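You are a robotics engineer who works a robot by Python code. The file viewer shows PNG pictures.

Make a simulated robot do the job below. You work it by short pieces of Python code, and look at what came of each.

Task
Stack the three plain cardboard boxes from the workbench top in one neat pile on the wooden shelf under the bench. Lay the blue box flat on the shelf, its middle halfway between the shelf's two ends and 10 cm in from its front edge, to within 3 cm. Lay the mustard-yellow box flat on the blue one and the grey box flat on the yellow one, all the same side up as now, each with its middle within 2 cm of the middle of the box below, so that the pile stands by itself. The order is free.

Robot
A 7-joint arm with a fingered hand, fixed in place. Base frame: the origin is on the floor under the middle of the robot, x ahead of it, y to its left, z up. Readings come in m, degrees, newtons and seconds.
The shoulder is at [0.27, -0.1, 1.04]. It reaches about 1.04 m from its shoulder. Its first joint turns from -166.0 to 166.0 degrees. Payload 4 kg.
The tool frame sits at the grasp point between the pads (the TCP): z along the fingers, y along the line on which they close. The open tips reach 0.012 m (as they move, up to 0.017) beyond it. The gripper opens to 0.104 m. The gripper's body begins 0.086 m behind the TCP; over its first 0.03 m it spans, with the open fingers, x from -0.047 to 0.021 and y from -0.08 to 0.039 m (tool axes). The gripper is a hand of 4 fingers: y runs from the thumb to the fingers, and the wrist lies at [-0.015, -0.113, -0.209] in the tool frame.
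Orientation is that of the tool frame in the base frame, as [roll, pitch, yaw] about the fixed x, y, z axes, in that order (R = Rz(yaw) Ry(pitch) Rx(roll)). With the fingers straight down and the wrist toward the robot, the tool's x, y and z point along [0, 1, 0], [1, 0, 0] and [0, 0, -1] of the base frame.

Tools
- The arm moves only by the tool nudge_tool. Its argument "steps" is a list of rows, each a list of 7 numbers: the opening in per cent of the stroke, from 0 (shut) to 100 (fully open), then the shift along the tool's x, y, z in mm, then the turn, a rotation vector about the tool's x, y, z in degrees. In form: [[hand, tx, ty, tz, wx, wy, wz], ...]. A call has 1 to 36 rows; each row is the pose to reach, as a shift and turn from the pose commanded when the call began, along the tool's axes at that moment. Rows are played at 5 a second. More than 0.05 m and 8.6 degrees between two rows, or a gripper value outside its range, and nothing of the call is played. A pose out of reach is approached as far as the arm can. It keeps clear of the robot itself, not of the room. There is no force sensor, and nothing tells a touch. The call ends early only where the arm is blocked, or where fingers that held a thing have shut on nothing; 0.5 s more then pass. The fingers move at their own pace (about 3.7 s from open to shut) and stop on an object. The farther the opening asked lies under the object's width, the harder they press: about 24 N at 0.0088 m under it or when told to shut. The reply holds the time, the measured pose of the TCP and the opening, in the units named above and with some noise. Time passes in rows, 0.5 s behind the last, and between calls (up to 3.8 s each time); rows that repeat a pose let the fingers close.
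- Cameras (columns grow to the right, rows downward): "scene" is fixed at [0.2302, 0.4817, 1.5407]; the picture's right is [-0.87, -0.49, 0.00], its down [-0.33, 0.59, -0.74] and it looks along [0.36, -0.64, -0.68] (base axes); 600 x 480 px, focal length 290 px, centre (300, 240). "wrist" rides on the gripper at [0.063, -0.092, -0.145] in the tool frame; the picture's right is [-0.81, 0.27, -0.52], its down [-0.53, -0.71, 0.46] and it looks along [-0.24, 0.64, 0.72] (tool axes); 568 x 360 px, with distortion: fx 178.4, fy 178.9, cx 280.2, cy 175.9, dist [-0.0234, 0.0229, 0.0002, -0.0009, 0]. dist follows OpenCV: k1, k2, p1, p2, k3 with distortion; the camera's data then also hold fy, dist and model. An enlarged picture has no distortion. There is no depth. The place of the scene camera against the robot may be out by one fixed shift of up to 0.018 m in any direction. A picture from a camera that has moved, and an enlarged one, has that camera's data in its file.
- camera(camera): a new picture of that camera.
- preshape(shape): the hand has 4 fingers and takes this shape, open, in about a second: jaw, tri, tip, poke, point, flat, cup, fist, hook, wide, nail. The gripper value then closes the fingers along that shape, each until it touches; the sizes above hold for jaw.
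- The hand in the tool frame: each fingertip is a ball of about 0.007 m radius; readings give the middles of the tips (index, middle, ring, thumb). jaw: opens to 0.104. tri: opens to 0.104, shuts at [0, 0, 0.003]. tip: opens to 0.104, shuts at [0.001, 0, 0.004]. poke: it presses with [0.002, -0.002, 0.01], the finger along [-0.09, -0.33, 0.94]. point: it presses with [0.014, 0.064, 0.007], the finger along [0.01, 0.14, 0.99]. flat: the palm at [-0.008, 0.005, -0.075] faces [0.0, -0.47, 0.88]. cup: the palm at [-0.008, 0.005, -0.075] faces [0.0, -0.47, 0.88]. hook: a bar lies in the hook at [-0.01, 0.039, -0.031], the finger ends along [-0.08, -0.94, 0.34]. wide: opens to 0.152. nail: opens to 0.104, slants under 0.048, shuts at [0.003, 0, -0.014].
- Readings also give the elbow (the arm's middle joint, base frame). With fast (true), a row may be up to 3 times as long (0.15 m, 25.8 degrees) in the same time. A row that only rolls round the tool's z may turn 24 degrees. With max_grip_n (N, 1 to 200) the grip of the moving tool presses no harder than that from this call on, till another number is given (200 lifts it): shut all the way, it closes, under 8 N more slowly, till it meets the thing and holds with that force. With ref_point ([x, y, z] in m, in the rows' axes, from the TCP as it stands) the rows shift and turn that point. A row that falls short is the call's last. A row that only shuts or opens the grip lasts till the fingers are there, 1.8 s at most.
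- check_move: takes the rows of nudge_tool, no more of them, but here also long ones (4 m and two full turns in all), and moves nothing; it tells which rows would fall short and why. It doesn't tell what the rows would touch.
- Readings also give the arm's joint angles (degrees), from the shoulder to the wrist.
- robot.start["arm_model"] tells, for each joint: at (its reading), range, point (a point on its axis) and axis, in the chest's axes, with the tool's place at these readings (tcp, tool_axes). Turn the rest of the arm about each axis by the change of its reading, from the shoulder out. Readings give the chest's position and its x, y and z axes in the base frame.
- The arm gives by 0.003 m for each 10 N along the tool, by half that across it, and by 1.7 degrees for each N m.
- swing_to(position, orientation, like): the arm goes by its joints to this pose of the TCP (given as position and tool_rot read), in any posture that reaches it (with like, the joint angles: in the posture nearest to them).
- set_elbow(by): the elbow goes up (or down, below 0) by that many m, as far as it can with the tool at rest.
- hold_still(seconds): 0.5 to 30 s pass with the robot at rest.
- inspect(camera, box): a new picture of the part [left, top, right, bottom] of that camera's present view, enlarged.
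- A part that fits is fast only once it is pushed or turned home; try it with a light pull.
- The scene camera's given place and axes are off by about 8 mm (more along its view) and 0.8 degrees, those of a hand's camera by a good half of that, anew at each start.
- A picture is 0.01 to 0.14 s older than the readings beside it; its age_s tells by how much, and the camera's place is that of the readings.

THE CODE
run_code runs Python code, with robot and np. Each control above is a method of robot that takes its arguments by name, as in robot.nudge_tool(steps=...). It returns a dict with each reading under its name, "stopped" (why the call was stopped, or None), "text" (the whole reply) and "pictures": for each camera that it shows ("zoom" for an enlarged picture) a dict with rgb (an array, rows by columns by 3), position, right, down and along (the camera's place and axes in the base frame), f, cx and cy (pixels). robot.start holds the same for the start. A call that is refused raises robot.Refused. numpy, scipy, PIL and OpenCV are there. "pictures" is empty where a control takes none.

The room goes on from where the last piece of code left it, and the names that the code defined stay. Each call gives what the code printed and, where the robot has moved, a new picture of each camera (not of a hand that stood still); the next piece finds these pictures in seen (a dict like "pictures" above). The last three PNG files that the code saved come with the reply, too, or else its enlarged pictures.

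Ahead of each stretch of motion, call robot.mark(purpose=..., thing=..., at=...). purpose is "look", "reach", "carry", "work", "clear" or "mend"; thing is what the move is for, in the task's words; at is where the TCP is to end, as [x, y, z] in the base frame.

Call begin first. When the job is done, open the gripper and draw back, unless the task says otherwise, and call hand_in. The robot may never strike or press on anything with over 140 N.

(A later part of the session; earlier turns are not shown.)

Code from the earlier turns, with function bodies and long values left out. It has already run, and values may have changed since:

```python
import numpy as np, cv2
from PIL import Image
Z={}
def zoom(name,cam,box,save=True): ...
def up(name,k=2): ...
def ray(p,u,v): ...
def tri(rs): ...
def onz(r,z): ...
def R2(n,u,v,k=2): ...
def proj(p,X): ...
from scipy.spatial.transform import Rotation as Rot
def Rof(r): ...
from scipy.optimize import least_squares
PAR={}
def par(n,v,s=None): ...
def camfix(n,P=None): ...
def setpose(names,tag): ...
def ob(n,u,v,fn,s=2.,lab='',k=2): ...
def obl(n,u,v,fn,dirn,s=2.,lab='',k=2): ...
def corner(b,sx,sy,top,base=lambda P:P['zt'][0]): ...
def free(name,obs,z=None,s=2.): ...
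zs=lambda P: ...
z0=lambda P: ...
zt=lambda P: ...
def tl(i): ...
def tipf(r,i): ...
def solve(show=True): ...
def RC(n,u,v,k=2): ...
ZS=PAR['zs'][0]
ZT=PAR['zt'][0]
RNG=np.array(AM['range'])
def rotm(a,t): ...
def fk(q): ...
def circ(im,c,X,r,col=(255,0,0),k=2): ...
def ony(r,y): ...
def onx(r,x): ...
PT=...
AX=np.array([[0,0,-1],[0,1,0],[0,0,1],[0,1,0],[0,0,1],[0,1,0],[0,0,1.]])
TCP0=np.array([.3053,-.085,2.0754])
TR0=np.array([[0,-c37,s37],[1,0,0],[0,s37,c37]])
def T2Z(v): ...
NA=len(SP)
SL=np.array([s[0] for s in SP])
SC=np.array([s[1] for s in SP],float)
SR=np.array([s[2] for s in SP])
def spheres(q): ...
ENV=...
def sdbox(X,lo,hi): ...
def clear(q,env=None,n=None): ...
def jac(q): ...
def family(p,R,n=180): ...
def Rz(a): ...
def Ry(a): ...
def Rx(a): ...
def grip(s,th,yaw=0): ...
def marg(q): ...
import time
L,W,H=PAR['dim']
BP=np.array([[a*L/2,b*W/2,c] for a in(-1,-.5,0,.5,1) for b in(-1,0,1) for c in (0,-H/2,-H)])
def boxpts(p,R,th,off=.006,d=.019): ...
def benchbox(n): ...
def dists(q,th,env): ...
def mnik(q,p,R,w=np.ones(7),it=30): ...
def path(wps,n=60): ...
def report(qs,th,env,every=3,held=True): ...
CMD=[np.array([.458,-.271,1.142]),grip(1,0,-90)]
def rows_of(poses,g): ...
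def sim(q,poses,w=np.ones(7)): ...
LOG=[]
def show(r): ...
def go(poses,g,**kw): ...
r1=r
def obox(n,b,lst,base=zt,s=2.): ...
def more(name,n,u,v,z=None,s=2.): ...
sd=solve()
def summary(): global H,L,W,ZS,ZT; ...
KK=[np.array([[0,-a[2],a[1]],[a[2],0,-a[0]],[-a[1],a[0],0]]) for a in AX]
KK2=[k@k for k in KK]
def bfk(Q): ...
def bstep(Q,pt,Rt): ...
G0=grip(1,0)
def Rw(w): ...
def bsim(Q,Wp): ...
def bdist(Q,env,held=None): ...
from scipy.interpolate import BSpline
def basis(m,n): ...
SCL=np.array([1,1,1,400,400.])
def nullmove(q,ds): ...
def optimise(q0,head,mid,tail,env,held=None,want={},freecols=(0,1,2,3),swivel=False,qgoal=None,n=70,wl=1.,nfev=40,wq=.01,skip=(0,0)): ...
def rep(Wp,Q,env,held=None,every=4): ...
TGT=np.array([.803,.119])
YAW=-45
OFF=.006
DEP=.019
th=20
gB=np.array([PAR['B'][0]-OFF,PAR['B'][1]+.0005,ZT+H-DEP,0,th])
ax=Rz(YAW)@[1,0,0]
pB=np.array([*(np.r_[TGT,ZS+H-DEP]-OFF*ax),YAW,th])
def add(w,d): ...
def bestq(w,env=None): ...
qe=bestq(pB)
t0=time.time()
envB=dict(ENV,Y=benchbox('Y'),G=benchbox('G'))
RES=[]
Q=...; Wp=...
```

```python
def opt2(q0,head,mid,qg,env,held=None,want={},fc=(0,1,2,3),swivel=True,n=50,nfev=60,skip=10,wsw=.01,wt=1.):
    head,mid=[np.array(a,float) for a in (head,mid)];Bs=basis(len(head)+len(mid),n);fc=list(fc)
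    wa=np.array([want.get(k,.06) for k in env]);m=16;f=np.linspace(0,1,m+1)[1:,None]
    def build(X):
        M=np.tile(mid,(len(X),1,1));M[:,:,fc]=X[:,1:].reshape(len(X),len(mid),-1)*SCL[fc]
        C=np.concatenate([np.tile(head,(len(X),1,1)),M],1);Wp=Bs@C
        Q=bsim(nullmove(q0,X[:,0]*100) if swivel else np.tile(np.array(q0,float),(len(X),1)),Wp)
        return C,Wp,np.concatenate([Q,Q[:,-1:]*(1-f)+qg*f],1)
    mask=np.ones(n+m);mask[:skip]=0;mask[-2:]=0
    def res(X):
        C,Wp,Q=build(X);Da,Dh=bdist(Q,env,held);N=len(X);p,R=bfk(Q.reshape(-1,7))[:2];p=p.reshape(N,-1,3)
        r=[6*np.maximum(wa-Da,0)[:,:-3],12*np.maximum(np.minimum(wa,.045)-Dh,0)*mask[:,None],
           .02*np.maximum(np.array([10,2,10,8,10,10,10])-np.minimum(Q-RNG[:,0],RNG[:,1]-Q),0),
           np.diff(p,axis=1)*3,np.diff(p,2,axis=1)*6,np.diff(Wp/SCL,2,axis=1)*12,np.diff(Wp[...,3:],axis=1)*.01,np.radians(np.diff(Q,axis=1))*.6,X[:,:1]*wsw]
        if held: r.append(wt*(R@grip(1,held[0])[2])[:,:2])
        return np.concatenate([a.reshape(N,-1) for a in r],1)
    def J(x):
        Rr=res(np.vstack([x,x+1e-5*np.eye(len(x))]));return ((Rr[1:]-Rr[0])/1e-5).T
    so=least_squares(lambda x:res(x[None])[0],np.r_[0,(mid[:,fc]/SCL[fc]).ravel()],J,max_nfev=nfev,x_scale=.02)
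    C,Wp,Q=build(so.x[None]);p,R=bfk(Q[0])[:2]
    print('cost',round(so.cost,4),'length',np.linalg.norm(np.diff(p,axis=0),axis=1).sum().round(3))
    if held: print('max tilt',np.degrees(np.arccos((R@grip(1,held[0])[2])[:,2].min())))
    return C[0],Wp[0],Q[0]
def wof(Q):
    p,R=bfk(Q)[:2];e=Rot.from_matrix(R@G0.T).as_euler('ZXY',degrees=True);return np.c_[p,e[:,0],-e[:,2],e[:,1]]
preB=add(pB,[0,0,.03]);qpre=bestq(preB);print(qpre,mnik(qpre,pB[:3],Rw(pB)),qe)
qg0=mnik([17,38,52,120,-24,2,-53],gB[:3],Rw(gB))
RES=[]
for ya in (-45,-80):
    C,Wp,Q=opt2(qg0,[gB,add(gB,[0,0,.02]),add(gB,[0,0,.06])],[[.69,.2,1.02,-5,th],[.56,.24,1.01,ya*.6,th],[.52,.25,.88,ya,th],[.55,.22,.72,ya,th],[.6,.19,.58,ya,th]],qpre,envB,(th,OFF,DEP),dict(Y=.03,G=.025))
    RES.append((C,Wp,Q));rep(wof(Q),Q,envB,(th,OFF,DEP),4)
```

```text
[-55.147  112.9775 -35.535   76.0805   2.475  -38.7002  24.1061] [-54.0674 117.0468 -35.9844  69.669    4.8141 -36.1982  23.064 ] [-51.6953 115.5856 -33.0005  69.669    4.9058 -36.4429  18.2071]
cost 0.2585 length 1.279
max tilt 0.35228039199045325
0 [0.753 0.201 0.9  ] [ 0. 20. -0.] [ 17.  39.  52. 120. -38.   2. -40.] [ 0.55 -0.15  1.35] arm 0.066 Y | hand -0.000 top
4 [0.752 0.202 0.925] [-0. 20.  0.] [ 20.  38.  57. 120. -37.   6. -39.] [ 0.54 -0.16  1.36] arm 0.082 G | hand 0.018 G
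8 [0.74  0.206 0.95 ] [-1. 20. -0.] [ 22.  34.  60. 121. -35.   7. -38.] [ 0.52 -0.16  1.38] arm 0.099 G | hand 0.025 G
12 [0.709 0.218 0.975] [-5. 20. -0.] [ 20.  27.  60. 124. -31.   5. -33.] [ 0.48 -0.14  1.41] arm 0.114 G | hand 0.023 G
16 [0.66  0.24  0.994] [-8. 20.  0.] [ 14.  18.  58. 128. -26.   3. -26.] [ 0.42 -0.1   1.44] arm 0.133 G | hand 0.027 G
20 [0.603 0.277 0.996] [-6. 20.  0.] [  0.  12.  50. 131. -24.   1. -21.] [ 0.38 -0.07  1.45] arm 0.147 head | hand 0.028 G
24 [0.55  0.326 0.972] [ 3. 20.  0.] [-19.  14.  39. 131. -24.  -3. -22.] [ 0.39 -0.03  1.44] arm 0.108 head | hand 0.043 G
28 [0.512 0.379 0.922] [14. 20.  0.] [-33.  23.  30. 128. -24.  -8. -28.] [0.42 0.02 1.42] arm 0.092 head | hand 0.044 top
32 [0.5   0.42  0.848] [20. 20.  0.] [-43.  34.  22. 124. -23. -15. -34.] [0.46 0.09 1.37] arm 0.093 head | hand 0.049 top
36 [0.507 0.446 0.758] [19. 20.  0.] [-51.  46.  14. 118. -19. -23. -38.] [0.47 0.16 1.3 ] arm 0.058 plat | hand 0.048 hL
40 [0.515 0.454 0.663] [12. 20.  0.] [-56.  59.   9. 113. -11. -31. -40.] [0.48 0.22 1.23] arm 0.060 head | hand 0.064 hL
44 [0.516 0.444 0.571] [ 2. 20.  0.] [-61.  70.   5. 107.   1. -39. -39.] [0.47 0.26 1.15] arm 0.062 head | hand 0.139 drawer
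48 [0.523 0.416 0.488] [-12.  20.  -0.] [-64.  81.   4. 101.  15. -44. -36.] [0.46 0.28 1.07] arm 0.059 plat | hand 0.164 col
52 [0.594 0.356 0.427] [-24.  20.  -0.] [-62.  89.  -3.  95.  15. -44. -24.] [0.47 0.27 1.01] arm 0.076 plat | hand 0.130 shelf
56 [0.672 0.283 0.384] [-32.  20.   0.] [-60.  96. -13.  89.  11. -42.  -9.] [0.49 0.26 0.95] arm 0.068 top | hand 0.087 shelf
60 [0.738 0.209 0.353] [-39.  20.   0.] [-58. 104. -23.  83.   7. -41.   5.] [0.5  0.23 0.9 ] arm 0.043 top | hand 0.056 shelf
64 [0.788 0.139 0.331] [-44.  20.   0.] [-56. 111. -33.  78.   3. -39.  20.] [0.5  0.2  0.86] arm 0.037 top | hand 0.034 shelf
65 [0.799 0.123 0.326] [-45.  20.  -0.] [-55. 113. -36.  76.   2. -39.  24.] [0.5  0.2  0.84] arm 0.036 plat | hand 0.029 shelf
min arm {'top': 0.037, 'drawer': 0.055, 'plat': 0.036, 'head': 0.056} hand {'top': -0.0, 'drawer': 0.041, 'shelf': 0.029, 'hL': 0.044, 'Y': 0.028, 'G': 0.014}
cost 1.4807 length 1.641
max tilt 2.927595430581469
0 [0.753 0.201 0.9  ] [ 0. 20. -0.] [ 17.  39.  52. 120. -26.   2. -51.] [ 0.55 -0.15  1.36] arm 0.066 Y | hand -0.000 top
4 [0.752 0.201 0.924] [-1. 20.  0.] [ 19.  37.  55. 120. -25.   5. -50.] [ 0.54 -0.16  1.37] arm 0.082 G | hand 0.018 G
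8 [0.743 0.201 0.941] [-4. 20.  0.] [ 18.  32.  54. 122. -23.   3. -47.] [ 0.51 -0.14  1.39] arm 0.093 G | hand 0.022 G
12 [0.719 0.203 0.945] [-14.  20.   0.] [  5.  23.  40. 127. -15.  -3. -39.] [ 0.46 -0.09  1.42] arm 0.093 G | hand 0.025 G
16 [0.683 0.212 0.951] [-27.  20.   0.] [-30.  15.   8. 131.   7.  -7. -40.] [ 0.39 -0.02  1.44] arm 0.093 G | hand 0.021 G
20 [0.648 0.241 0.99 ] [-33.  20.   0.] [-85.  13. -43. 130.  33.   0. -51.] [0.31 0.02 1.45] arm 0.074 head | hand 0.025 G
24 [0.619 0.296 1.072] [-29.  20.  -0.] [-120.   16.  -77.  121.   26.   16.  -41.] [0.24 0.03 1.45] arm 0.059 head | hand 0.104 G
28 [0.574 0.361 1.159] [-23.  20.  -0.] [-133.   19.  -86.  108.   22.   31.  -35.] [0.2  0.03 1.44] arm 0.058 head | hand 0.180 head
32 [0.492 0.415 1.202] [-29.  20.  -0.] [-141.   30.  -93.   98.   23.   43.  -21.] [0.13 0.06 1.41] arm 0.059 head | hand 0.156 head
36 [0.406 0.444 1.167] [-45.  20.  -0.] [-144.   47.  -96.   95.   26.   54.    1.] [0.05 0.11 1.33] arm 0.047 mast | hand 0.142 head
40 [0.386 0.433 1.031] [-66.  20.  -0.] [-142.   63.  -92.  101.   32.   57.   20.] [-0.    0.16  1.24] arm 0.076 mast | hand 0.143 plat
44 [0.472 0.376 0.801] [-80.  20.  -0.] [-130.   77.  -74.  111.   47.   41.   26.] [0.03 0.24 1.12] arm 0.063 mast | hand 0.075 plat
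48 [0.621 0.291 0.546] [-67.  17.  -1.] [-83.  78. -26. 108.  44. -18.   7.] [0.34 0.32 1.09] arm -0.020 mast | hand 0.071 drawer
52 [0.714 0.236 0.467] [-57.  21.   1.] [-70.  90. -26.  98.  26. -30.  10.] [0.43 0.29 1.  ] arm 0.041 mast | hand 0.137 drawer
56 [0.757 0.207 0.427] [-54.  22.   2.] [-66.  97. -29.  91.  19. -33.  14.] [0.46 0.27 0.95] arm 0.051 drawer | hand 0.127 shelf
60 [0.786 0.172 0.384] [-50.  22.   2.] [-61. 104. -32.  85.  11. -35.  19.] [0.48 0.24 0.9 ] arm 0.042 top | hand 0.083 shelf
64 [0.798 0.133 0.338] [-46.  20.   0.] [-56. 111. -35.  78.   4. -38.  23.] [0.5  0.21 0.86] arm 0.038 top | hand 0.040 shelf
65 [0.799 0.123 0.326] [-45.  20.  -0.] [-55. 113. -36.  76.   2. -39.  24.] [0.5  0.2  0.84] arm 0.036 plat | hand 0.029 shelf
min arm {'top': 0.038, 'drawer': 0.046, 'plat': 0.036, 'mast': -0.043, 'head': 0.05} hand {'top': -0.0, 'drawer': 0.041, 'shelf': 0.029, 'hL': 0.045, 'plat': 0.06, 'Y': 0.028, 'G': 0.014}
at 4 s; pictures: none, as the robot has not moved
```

```python
CB,WB,QB=RES[0]
C,Wp,Q=optimise(qe,[pB,add(pB,[0,0,.012]),add(pB,[0,0,.035])],
      [[.69,.26,.37,-30,th],[.54,.42,.47,0,th],[.51,.45,.68,30,th],[.5,.42,.87,35,th],[.55,.31,1.0,15,th],[.68,.22,1.01,0,th]],
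      [add(gB,[0,0,.06]),add(gB,[0,0,.015]),gB],envB,(th,OFF,DEP),dict(Y=.03,G=.025),swivel=True,skip=(12,12),nfev=60)
rep(Wp[::-1],Q[::-1],envB,(th,OFF,DEP),3);PURE=(C,Wp,Q)
```

```text
cost 0.5321 length 1.298
0 [0.753 0.201 0.9  ] [ 0. 20.] [-42.  29. -22. 120. -85. -36.  24.] [0.46 0.05 1.39] arm 0.066 Y | hand -0.000 top
3 [0.751 0.201 0.92 ] [ 0. 20.] [-43.  27. -23. 120. -89. -35.  28.] [0.44 0.04 1.4 ] arm 0.080 G | hand 0.018 G
6 [0.736 0.201 0.94 ] [ 1. 20.] [-44.  23. -23. 121. -93. -35.  31.] [0.43 0.03 1.42] arm 0.092 head | hand 0.023 G
9 [0.695 0.202 0.955] [ 5. 20.] [-46.  18. -23. 126. -95. -34.  31.] [0.4  0.01 1.43] arm 0.093 head | hand 0.032 G
12 [0.632 0.206 0.958] [10. 20.] [-49.  13. -21. 133. -94. -33.  27.] [ 0.37 -0.01  1.45] arm 0.101 head | hand 0.022 G
15 [0.569 0.218 0.947] [17. 20.] [-52.  10. -18. 140. -89. -32.  19.] [ 0.35 -0.02  1.45] arm 0.107 head | hand 0.043 G
18 [0.525 0.24  0.92 ] [24. 20.] [-54.  13. -15. 142. -82. -34.   9.] [0.36 0.   1.44] arm 0.094 head | hand 0.030 top
21 [0.505 0.262 0.878] [29. 20.] [-56.  20. -14. 142. -73. -37.  -2.] [0.38 0.05 1.42] arm 0.069 head | hand 0.043 top
24 [0.507 0.273 0.822] [28. 20.] [-58.  30. -14. 141. -60. -42. -14.] [0.41 0.11 1.39] arm 0.053 head | hand 0.041 top
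27 [0.527 0.265 0.759] [19. 20.] [-59.  42. -16. 141. -44. -49. -21.] [0.44 0.16 1.33] arm 0.049 head | hand 0.036 top
30 [0.554 0.245 0.698] [ 3. 20.] [-59.  52. -16. 139. -27. -56. -22.] [0.46 0.2  1.27] arm 0.050 head | hand 0.061 drawer
33 [0.58  0.22  0.652] [-17.  20.] [-60.  60. -14. 137.  -7. -58. -16.] [0.47 0.23 1.22] arm 0.050 head | hand 0.032 drawer
36 [0.598 0.192 0.616] [-42.  20.] [-61.  65. -11. 133.  17. -54.  -9.] [0.47 0.25 1.18] arm 0.049 head | hand 0.045 drawer
39 [0.603 0.16  0.584] [-71.  20.] [-63.  69.  -9. 127.  45. -44.  -5.] [0.46 0.26 1.15] arm 0.051 head | hand 0.058 drawer
42 [0.592 0.123 0.548] [-102.   20.] [-63.  74.  -9. 119.  79. -33. -10.] [0.47 0.27 1.12] arm 0.069 head | hand 0.092 drawer
45 [0.572 0.076 0.509] [-127.   20.] [-55.  79.  -5. 114. 101. -33. -14.] [0.52 0.24 1.08] arm 0.080 top | hand 0.137 drawer
48 [0.547 0.018 0.468] [-139.   20.] [-51.  85.  -6. 114. 101. -28.  -5.] [0.54 0.23 1.04] arm 0.057 top | hand 0.114 col
51 [ 0.536 -0.033  0.428] [-136.   20.] [-68.  97. -20. 114.  86.  -8.  20.] [0.44 0.28 0.95] arm 0.039 plat | hand 0.105 col
54 [ 0.562 -0.046  0.393] [-120.   20.] [-60. 101. -16. 111.  60. -24.  30.] [0.48 0.25 0.92] arm 0.057 plat | hand 0.116 shelf
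57 [ 0.633 -0.004  0.365] [-94.  20.] [-61. 105. -20. 103.  43. -33.  26.] [0.48 0.24 0.89] arm 0.042 plat | hand 0.071 shelf
60 [0.717 0.058 0.343] [-69.  20.] [-58. 108. -26.  92.  24. -38.  21.] [0.49 0.22 0.88] arm 0.047 plat | hand 0.046 shelf
63 [0.774 0.104 0.325] [-52.  20.] [-54. 111. -30.  81.  10. -39.  18.] [0.51 0.2  0.86] arm 0.034 top | hand 0.028 shelf
66 [0.796 0.121 0.31 ] [-46.  20.] [-52. 113. -32.  73.   5. -38.  17.] [0.52 0.18 0.84] arm 0.028 top | hand 0.013 shelf
69 [0.799 0.123 0.296] [-45.  20.] [-51. 115. -32.  70.   5. -37.  17.] [0.52 0.17 0.83] arm 0.034 top | hand -0.001 shelf
min arm {'top': 0.028, 'drawer': 0.056, 'plat': 0.039, 'mast': 0.053, 'head': 0.048} hand {'top': -0.0, 'drawer': 0.032, 'shelf': -0.001, 'plat': 0.048, 'Y': 0.028, 'G': 0.014}
at 4 s; pictures: none, as the robot has not moved
```

```python
qg1=mnik([-36,29,-15,120,-85,-31,22],gB[:3],Rw(gB))
C,Wp,Q=opt2(qg1,[gB,add(gB,[0,0,.02]),add(gB,[-.005,0,.045])],[[.66,.2,.96,3,th],[.53,.22,.96,15,th],[.495,.27,.87,25,th],[.515,.28,.76,20,th],[.56,.26,.62,0,th]],qpre,envB,(th,OFF,DEP),dict(Y=.03,G=.03,head=.07),skip=8)
rep(wof(Q),Q,envB,(th,OFF,DEP),3);CB,WB,QB=C,Wp,Q;print(C)
qn=np.array(r1['joint angles'])
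pgB=add(gB,-Rw(gB)[:,2]*.065);qpg=sim(QB[0],[(pgB[:3],Rw(pgB))])[-1]
Qs=qn+(qpg-qn)*np.linspace(0,1,13)[:,None];rep(wof(Qs),Qs,dict(envB,B=benchbox('B')),None,1)
```

```text
cost 0.2456 length 1.166
max tilt 0.2254895911468375
0 [0.753 0.201 0.9  ] [-0. 20. -0.] [-37.  28. -16. 120. -86. -33.  24.] [0.46 0.03 1.4 ] arm 0.066 Y | hand -0.000 top
3 [0.752 0.201 0.917] [ 0. 20. -0.] [-37.  26. -16. 120. -89. -33.  28.] [0.45 0.02 1.4 ] arm 0.077 G | hand 0.017 top
6 [0.744 0.2   0.931] [ 1. 20. -0.] [-38.  24. -16. 121. -92. -33.  30.] [0.44 0.02 1.41] arm 0.088 G | hand 0.020 G
9 [0.724 0.198 0.945] [ 3. 20. -0.] [-38.  21. -16. 123. -95. -33.  31.] [0.42 0.01 1.42] arm 0.100 Y | hand 0.028 G
12 [0.689 0.193 0.96 ] [ 6. 20. -0.] [-39.  16. -16. 127. -98. -34.  31.] [ 0.4  -0.01  1.44] arm 0.106 head | hand 0.040 G
15 [0.642 0.191 0.972] [11. 20. -0.] [ -41.   11.  -16.  132. -101.  -35.   31.] [ 0.37 -0.03  1.45] arm 0.114 head | hand 0.035 G
18 [0.592 0.197 0.974] [18. 20. -0.] [ -43.    7.  -14.  137. -102.  -35.   28.] [ 0.34 -0.04  1.46] arm 0.122 head | hand 0.031 G
21 [0.549 0.216 0.961] [25. 20.  0.] [ -45.    7.  -11.  140. -100.  -35.   23.] [ 0.34 -0.04  1.46] arm 0.120 head | hand 0.061 top
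24 [0.517 0.247 0.93 ] [31. 20.  0.] [-48.  12.  -8. 140. -92. -35.  13.] [ 0.36 -0.01  1.45] arm 0.104 head | hand 0.043 top
27 [0.499 0.282 0.885] [36. 20.  0.] [-50.  20.  -5. 139. -82. -35.   2.] [0.39 0.04 1.42] arm 0.081 head | hand 0.044 plat
30 [0.497 0.309 0.829] [38. 20.  0.] [-52.  30.  -4. 136. -71. -37. -10.] [0.42 0.1  1.39] arm 0.070 head | hand 0.052 top
33 [0.51  0.324 0.766] [35. 20.  0.] [-54.  41.  -6. 132. -61. -40. -19.] [0.45 0.15 1.33] arm 0.070 head | hand 0.044 top
36 [0.53  0.331 0.7  ] [29. 20.  0.] [-55.  51.  -7. 128. -49. -44. -24.] [0.48 0.19 1.27] arm 0.067 top | hand 0.045 hL
39 [0.546 0.338 0.635] [21. 20.  0.] [-57.  61.  -7. 123. -37. -48. -26.] [0.49 0.22 1.21] arm 0.059 top | hand 0.069 drawer
42 [0.552 0.348 0.575] [10. 20.  0.] [-59.  69.  -7. 117. -23. -50. -26.] [0.48 0.25 1.15] arm 0.068 head | hand 0.110 drawer
45 [0.553 0.357 0.52 ] [-1. 20.  0.] [-63.  77.  -5. 111.  -8. -50. -25.] [0.47 0.27 1.1 ] arm 0.072 col | hand 0.149 col
48 [0.556 0.354 0.469] [-14.  20.   0.] [-65.  84.  -4. 105.   7. -49. -23.] [0.45 0.28 1.05] arm 0.059 col | hand 0.151 col
51 [0.598 0.323 0.43 ] [-22.  20.  -0.] [-64.  89.  -8.  99.  10. -47. -17.] [0.46 0.28 1.01] arm 0.070 plat | hand 0.133 shelf
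54 [0.653 0.28  0.4  ] [-29.  20.  -0.] [-62.  94. -14.  94.   8. -46.  -8.] [0.48 0.27 0.97] arm 0.078 mast | hand 0.103 shelf
57 [0.702 0.236 0.376] [-34.  20.  -0.] [-60.  99. -20.  89.   7. -44.   1.] [0.49 0.25 0.93] arm 0.058 top | hand 0.079 shelf
60 [0.744 0.192 0.355] [-39.  20.   0.] [-58. 104. -26.  84.   5. -42.   9.] [0.5  0.23 0.9 ] arm 0.043 top | hand 0.058 shelf
63 [0.779 0.15  0.337] [-43.  20.   0.] [-56. 110. -32.  79.   4. -40.  18.] [0.5  0.21 0.87] arm 0.038 top | hand 0.040 shelf
65 [0.799 0.123 0.326] [-45.  20.  -0.] [-55. 113. -36.  76.   2. -39.  24.] [0.5  0.2  0.84] arm 0.036 plat | hand 0.029 shelf
min arm {'top': 0.037, 'drawer': 0.055, 'plat': 0.036, 'col': 0.058} hand {'top': -0.0, 'drawer': 0.041, 'shelf': 0.029, 'hL': 0.045, 'plat': 0.044, 'Y': 0.028, 'G': 0.014}
[[  0.7534   0.201    0.9003   0.      20.    ]
 [  0.7534   0.201    0.9203   0.      20.    ]
 [  0.7484   0.201    0.9453   0.      20.    ]
 [  0.5481   0.1743   1.0041  20.6569  20.    ]
 [  0.4646   0.3313   0.8555  45.6581  20.    ]
 [  0.5701   0.3271   0.6202  23.5535  20.    ]
 [  0.5464   0.3694   0.5061  -4.4707  20.    ]
 [  0.5591   0.3494   0.4526 -17.8308  20.    ]]
0 [ 0.61  -0.005  1.1  ] [-44.   8.  -0.] [-34. -21. -22. 137.  15.  28. -49.] [ 0.18 -0.18  1.45] arm 0.142 reel | hand 0.141 reel
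1 [ 0.64  -0.013  1.095] [-46.  14.  -1.] [-35. -17. -21. 136.   5.  23. -41.] [ 0.2  -0.16  1.46] arm 0.124 reel | hand 0.125 reel
2 [ 0.671 -0.016  1.094] [-46.  20.  -1.] [-35. -14. -21. 135.  -4.  18. -34.] [ 0.22 -0.15  1.46] arm 0.116 reel | hand 0.115 reel
3 [ 0.7   -0.011  1.094] [-46.  25.   0.] [-36. -11. -21. 133. -13.  13. -27.] [ 0.25 -0.14  1.46] arm 0.112 reel | hand 0.094 reel
4 [0.727 0.001 1.094] [-44.  29.   2.] [-36.  -7. -20. 132. -23.   8. -20.] [ 0.27 -0.12  1.47] arm 0.114 reel | hand 0.085 reel
5 [0.75  0.02  1.092] [-40.  33.   3.] [-36.  -4. -20. 131. -32.   3. -13.] [ 0.29 -0.11  1.47] arm 0.124 reel | hand 0.092 reel
6 [0.768 0.045 1.087] [-36.  35.   4.] [-37.  -0. -19. 130. -41.  -2.  -6.] [ 0.31 -0.09  1.46] arm 0.140 reel | hand 0.113 reel
7 [0.78  0.074 1.077] [-30.  36.   5.] [-37.   3. -19. 128. -51.  -7.   1.] [ 0.32 -0.07  1.46] arm 0.137 head | hand 0.139 reel
8 [0.785 0.105 1.063] [-24.  35.   5.] [-38.   6. -19. 127. -60. -12.   9.] [ 0.34 -0.06  1.46] arm 0.128 head | hand 0.128 Y
9 [0.782 0.136 1.043] [-18.  34.   4.] [-38.  10. -18. 126. -70. -17.  16.] [ 0.36 -0.04  1.45] arm 0.119 head | hand 0.109 Y
10 [0.772 0.163 1.019] [-12.  30.   3.] [-39.  13. -18. 124. -79. -22.  23.] [ 0.38 -0.03  1.44] arm 0.112 head | hand 0.086 Y
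11 [0.755 0.186 0.991] [-6. 26.  2.] [-39.  16. -17. 123. -88. -26.  30.] [ 0.4  -0.01  1.44] arm 0.107 head | hand 0.061 B
12 [0.731 0.201 0.961] [-0. 20. -0.] [-39.  20. -17. 122. -98. -31.  37.] [0.42 0.   1.43] arm 0.090 B | hand 0.032 B
min arm {} hand {'Y': 0.046, 'G': 0.037, 'B': 0.032}
at 4 s; pictures: none, as the robot has not moved
```

```python
def swing(w,like):
    R=Rw(w);r=robot.swing_to(position=[float(x) for x in w[:3]],orientation=[float(x) for x in Rot.from_matrix(R).as_euler('xyz',degrees=True)],like=[float(x) for x in like])
    CMD[:]=[np.array(w[:3]),R];show(r);print('like',np.round(like,1),'cmd',CMD[0]);return r
def show(r):
    LOG.append(r);print(r['text'].split('chest position')[0],'stopped:',r['stopped'])
robot.mark(purpose='reach',thing='blue box',at=[float(x) for x in gB[:3]])
r2=swing(pgB,qpg)
```

```text
clock: 6.8
position: [0.7317, 0.2011, 0.9619]
tool_rot: [179.8, 20.1, -179.8]
finger_gap: 0.1291
shape: wide
fingertips: [[0.0062, 0.0694, -0.0047], [-0.0109, 0.0707, -0.0038], [-0.027, 0.0715, -0.007], [-0.0003, -0.0711, -0.0049]]
joint angles: [-38.6, 19.2, -15.8, 121.9, -97.9, -31.0, 37.1]
elbow: [0.4148, -0.0008, 1.4285]
 stopped: None
like [-39.4  19.6 -16.9 121.6 -97.7 -31.4  37.2] cmd [0.7312 0.201  0.9614]
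at 7 s; pictures: scene, wrist
```

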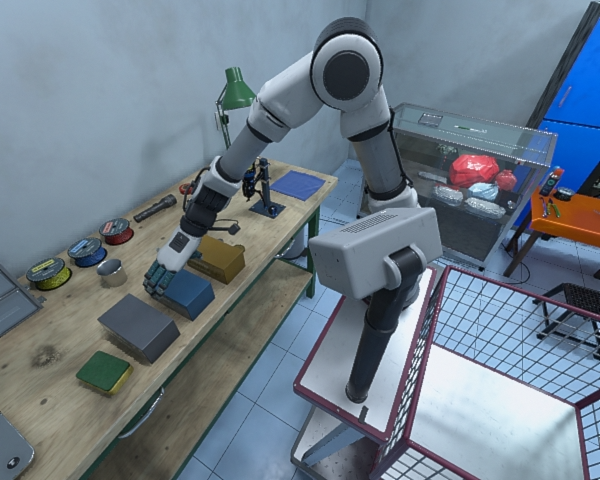

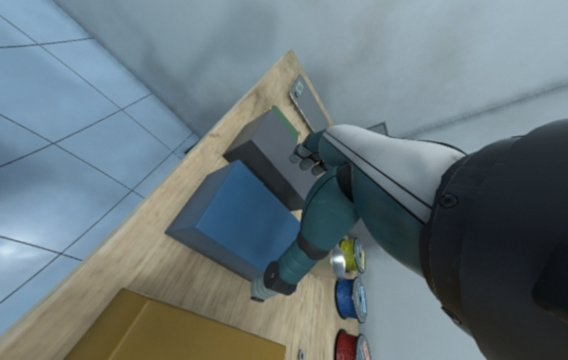

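```python
zoom('w2a','wrist',[140,100,370,245]);up('w2a');setpose(['w2a'],'2')
zoom('s2h','scene',[125,235,245,331]);up('s2h')
for i in range(4): print(proj(camfix('s2h'),tipf(r2,i)(0))*2,proj(camfix('w2a'),tipf(r2,i)(0))*2)
def pred(n,b,base=zt):
    for sx in(-1,1):
        for sy in (-1,1):
            print(b,sx,sy,[ (t,(proj(camfix(n),corner(b,sx,sy,t,base)(PAR))*2).round(0)) for t in (0,1)])
pred('w2a','B');pred('w2a','G')
```

```text
w2a (357, 568, 3) {'position': array([0.6227, 0.1082, 1.0773]), 'right': array([0.584 , 0.275 , 0.7638]), 'down': array([ 0.6582, -0.7111, -0.2473]), 'along': array([ 0.4751,  0.6471, -0.5963]), 'f': 437.9, 'cx': 345.6, 'cy': 187.1, 'age_s': 0.032}
s2h (480, 600, 3) {'position': array([0.2302, 0.4817, 1.5407]), 'right': array([-0.8734, -0.4869,  0.    ]), 'down': array([-0.3297,  0.5914, -0.7359]), 'along': array([ 0.3583, -0.6427, -0.6771]), 'f': 1450.0, 'cx': 875.0, 'cy': 25.0, 'age_s': 0.049}
[346.1666 608.3292] [766.6104 295.6108]
[286.5092 571.905 ] [817.5173 330.1802]
[230.6031 528.6941] [873.1126 355.0056]
[745.0658 222.717 ] [611.1481 926.4089]
B -1 -1 [(0, array([131., 653.])), (1, array([286., 625.]))]
B -1 1 [(0, array([343., 369.])), (1, array([494., 296.]))]
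B 1 -1 [(0, array([590., 914.])), (1, array([773., 941.]))]
B 1 1 [(0, array([670., 649.])), (1, array([827., 634.]))]
G -1 -1 [(0, array([411., 277.])), (1, array([556., 197.]))]
G -1 1 [(0, array([520., 131.])), (1, array([652.,  46.]))]
G 1 -1 [(0, array([699., 556.])), (1, array([846., 530.]))]
G 1 1 [(0, array([747., 397.])), (1, array([876., 358.]))]
at 7 s; pictures: w2a.png, s2h.png
```

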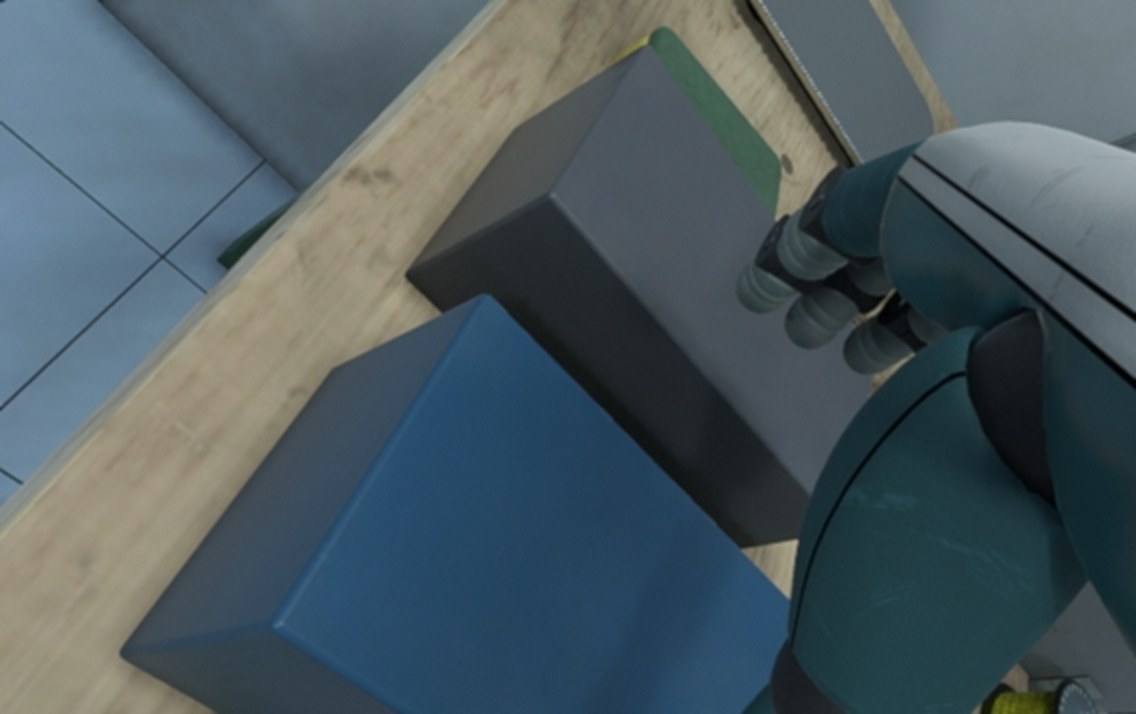

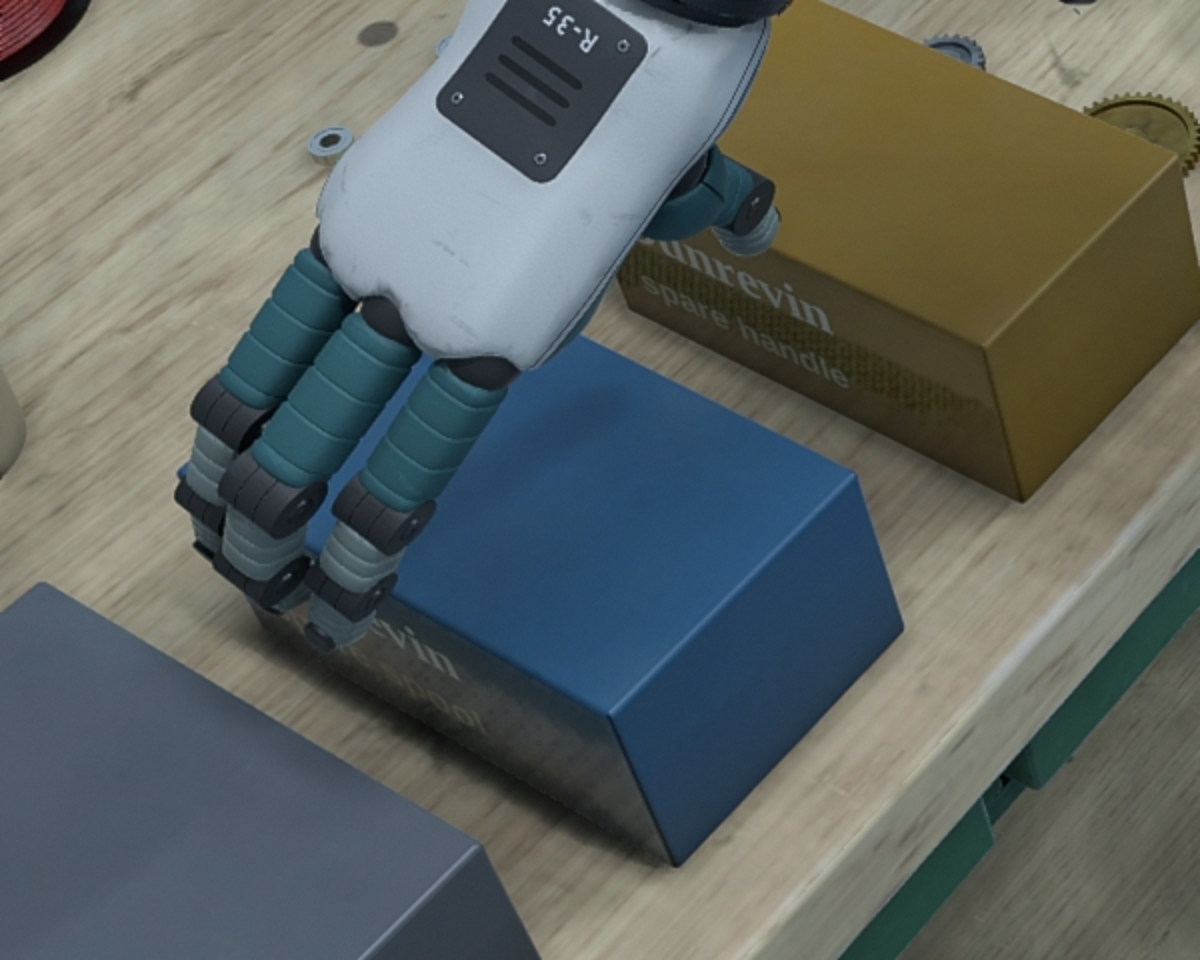

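```python
obox('w2a','B',[(-1,-1,0,119,654),(-1,-1,1,278,627),(-1,1,0,332,369),(-1,1,1,486,292)])
obox('w2a','G',[(-1,-1,0,405,275),(-1,-1,1,552,194),(-1,1,0,515,129),(-1,1,1,649,44)])
ob('w2a',162,256,tl(4),lab='t4')
ob('s2h',747,226,tipf(r2,3),s=6,lab='thumb');ob('s2h',339,618,tipf(r2,0),s=7,lab='idx')
ob('w2a',762,289,tipf(r2,0),s=5,lab='idx');ob('w2a',811,323,tipf(r2,1),s=5,lab='mid');ob('w2a',868,350,tipf(r2,2),s=5,lab='ring')
sd=solve();summary()
gB=np.array([PAR['B'][0]-OFF,PAR['B'][1]+.0005,ZT+H-DEP,0,20.]);print(gB)
def P_(w): return (np.array(w[:3],float),Rw(np.array(w,float)))
def line(a,b,fr): return [P_(np.array(a)+(np.array(b)-np.array(a))*f) for f in fr]
r=go(line(pgB,gB,[.2,.48,.75,.93,1,1,1]),[83,82,81,80,79,0,0],max_grip_n=20)
r3=r
zoom('w3a','wrist',[150,90,400,320]);up('w3a')
zoom('s3h','scene',[125,245,235,333]);up('s3h')
```

```text
cost 23.351142468820015 128
s_p [0.0011 0.0069 0.0155] [0.0018 0.0013 0.0016]
s_r [ 0.0069  0.0038 -0.0032] [0.0014 0.0022 0.0014]
w_p [-0.0043  0.0012 -0.0009] [0.0009 0.0008 0.0009]
w_r [0.0062 0.0143 0.0078] [0.0022 0.0019 0.0021]
dim [0.1581 0.0887 0.0681] [0.0004 0.0002 0.0003]
zt [0.8515] [0.0009]
zs [0.2475] [0.0019]
Y [ 0.7594  0.0592 -0.0014] [0.0008 0.0006 0.0026]
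B [ 0.7597  0.1992 -0.0015] [0.0008 0.0007 0.0027]
G [ 0.7601  0.3292 -0.0032] [0.0009 0.0009 0.0028]
shc [ 0.7047 -0.5353] [0.0029 0.0027]
shl [0.708  0.7713] [0.0031 0.0042]
dr1 [0.7036 0.1074 0.6914] [0.0012 0.0009 0.0017]
dr2 [0.7039 0.1304 0.6913] [0.0011 0.0009 0.0015]
e_0 [ 0.0001  0.0001  0.0003  0.0008 -0.0012  0.0006] [0.0007 0.0007 0.0007 0.0016 0.0017 0.0016]
e_1 [-0.0007  0.0002 -0.0002 -0.      0.     -0.0007] [0.0008 0.0006 0.0006 0.0015 0.0015 0.0016]
e_2 [ 0.0008 -0.     -0.0001  0.0001 -0.0008 -0.0003] [0.0009 0.0007 0.0007 0.0017 0.0019 0.0018]
target [0.8064 0.118 ]
[ 0.7537  0.1997  0.9006  0.     20.    ]
clock: 13.7
position: [0.7541, 0.1993, 0.8997]
tool_rot: [180.0, 20.1, -179.8]
finger_gap: 0.0075
shape: wide
fingertips: [[0.0065, 0.0155, 0.0035], [-0.0106, 0.0031, 0.0039], [-0.0285, 0.0446, -0.0003], [0.0012, -0.0122, 0.0032]]
joint angles: [-35.1, 27.7, -13.9, 120.7, -85.7, -32.2, 23.0]
elbow: [0.465, 0.0255, 1.399]
joints allow a turn about the tool's z of: [80.0, -130.0]
 stopped: None
w3a (357, 568, 3) {'position': array([0.6453, 0.1071, 1.0153]), 'right': array([0.5835, 0.2739, 0.7645]), 'down': array([ 0.6583, -0.7108, -0.2478]), 'along': array([ 0.4755,  0.6479, -0.5951]), 'f': 276.4, 'cx': 291.6, 'cy': 133.5, 'age_s': 0.044}
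s3h (480, 600, 3) {'position': array([0.2302, 0.4817, 1.5407]), 'right': array([-0.8734, -0.4869,  0.    ]), 'down': array([-0.3297,  0.5914, -0.7359]), 'along': array([ 0.3583, -0.6427, -0.6771]), 'f': 1581.8, 'cx': 954.5, 'cy': -27.3, 'age_s': 0.029}
at 14 s; pictures: scene, wrist, w3a.png, s3h.png
```

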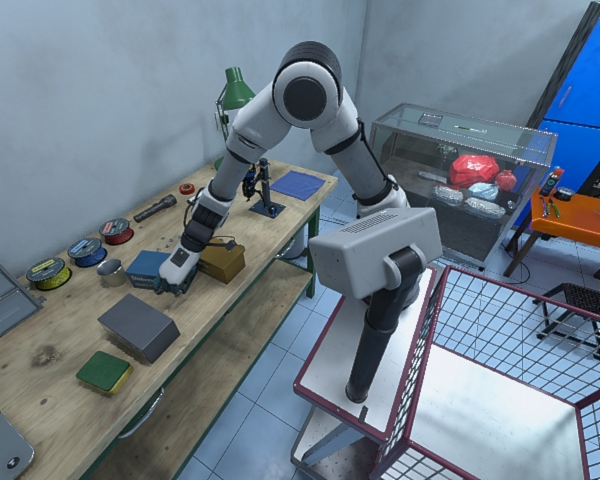

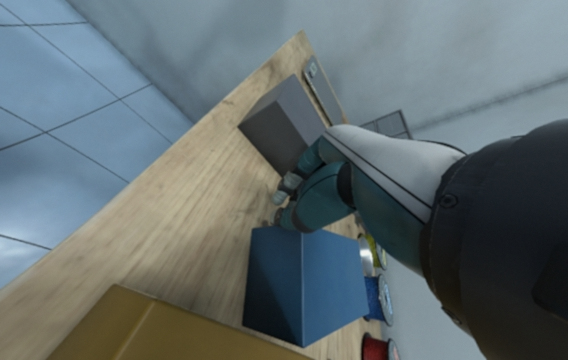

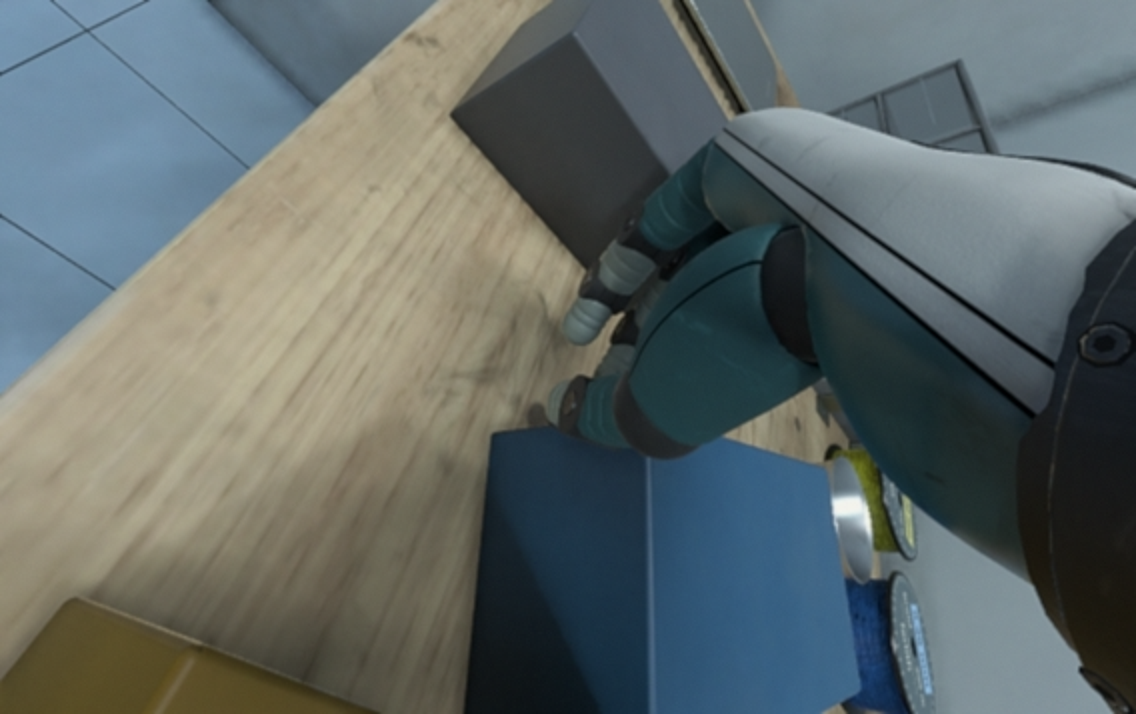

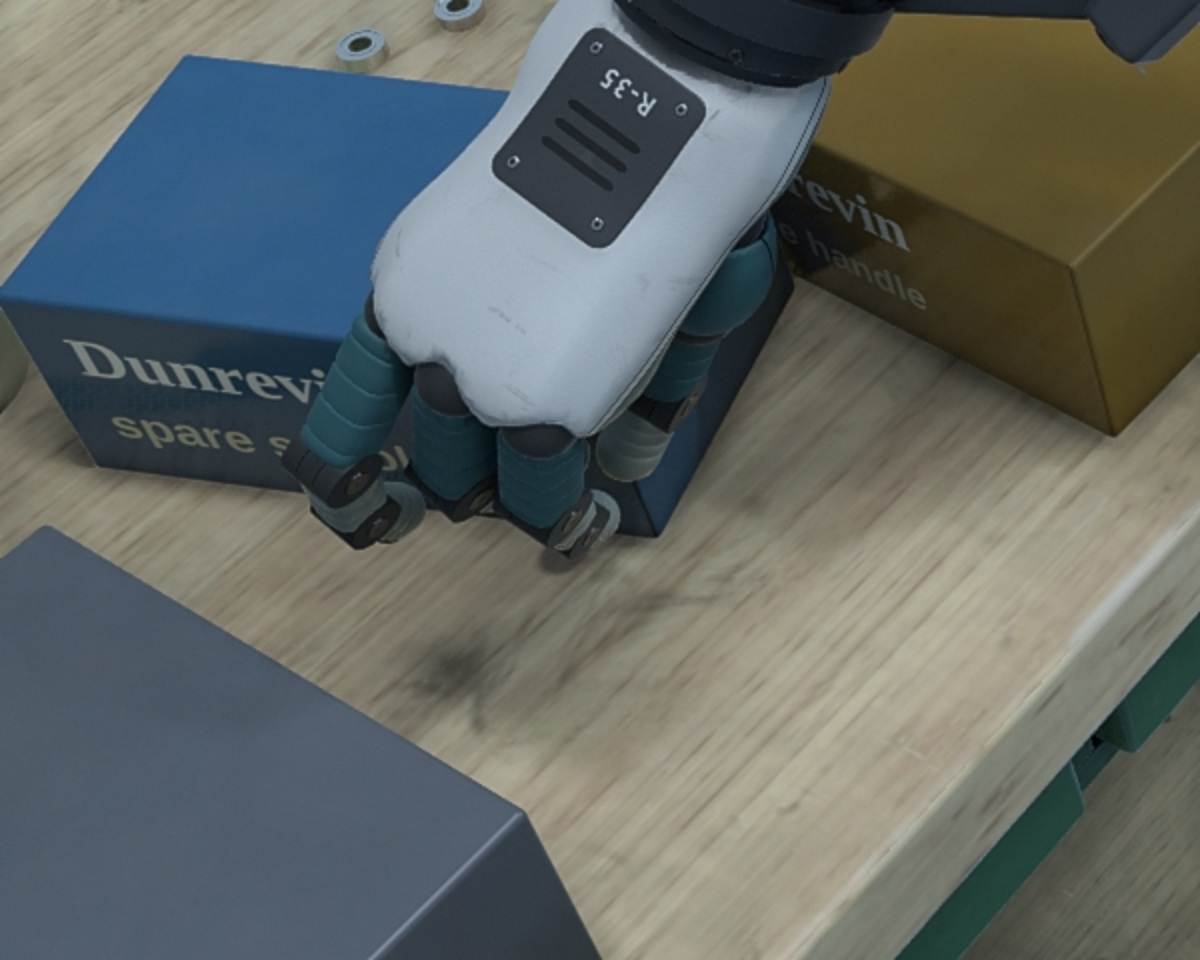

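```python
zoom('s3b','scene',[80,215,270,375]);up('s3b')
a=Z['sb']['rgb'].astype(int);b=Z['s3b']['rgb'].astype(int)
Image.fromarray(np.clip(np.abs(a-b)*3,0,255).astype(np.uint8)).resize((1200,960)).save('d.png')
zoom('w3b','wrist',[190,170,430,360]);up('w3b');setpose(['w3a','w3b'],'3')
for nm,(u,v),z in [('farL top',(-3,291),ZT+H),('farR top',(186,55),ZT+H),('farL bot',(97,466),ZT),('nearL bot',(657,539),ZT),('nearR bot',(795,282),ZT),('Y nearL top',(1071,264),ZT+H),('Y nearL bot',(1114,437),ZT)]:
    print(nm,onz(RC('s3h',u,v),z))
print(r3['text'])
```

```text
s3b (480, 600, 3) {'position': array([0.2302, 0.4817, 1.5407]), 'right': array([-0.8734, -0.4869,  0.    ]), 'down': array([-0.3297,  0.5914, -0.7359]), 'along': array([ 0.3583, -0.6427, -0.6771]), 'f': 870.0, 'cx': 675.0, 'cy': 75.0, 'age_s': 0.029}
w3b (357, 568, 3) {'position': array([0.6454, 0.1072, 1.0153]), 'right': array([0.5835, 0.2739, 0.7645]), 'down': array([ 0.6584, -0.7107, -0.2479]), 'along': array([ 0.4754,  0.648 , -0.595 ]), 'f': 336.9, 'cx': 227.0, 'cy': 11.1, 'age_s': 0.045}
farL top [0.913  0.2423 0.9196]
farR top [0.9431 0.161  0.9196]
farL bot [0.9119 0.2438 0.8515]
nearL bot [0.7639 0.1883 0.8515]
nearR bot [0.7964 0.1037 0.8515]
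Y nearL top [0.6823 0.1021 0.9196]
Y nearL bot [0.6817 0.1032 0.8515]
clock: 13.7
position: [0.7541, 0.1993, 0.8997]
tool_rot: [180.0, 20.1, -179.8]
finger_gap: 0.0075
shape: wide
fingertips: [[0.0065, 0.0155, 0.0035], [-0.0106, 0.0031, 0.0039], [-0.0285, 0.0446, -0.0003], [0.0012, -0.0122, 0.0032]]
joint angles: [-35.1, 27.7, -13.9, 120.7, -85.7, -32.2, 23.0]
elbow: [0.465, 0.0255, 1.399]
joints allow a turn about the tool's z of: [80.0, -130.0]
chest position: [0.2724, -0.0001, 1.0389]
chest axes: [[1.0, 0.0, -0.0017], [0.0, 1.0, 0.0002], [0.0017, -0.0002, 1.0]]
at 14 s; pictures: s3b.png, d.png, w3b.png
```

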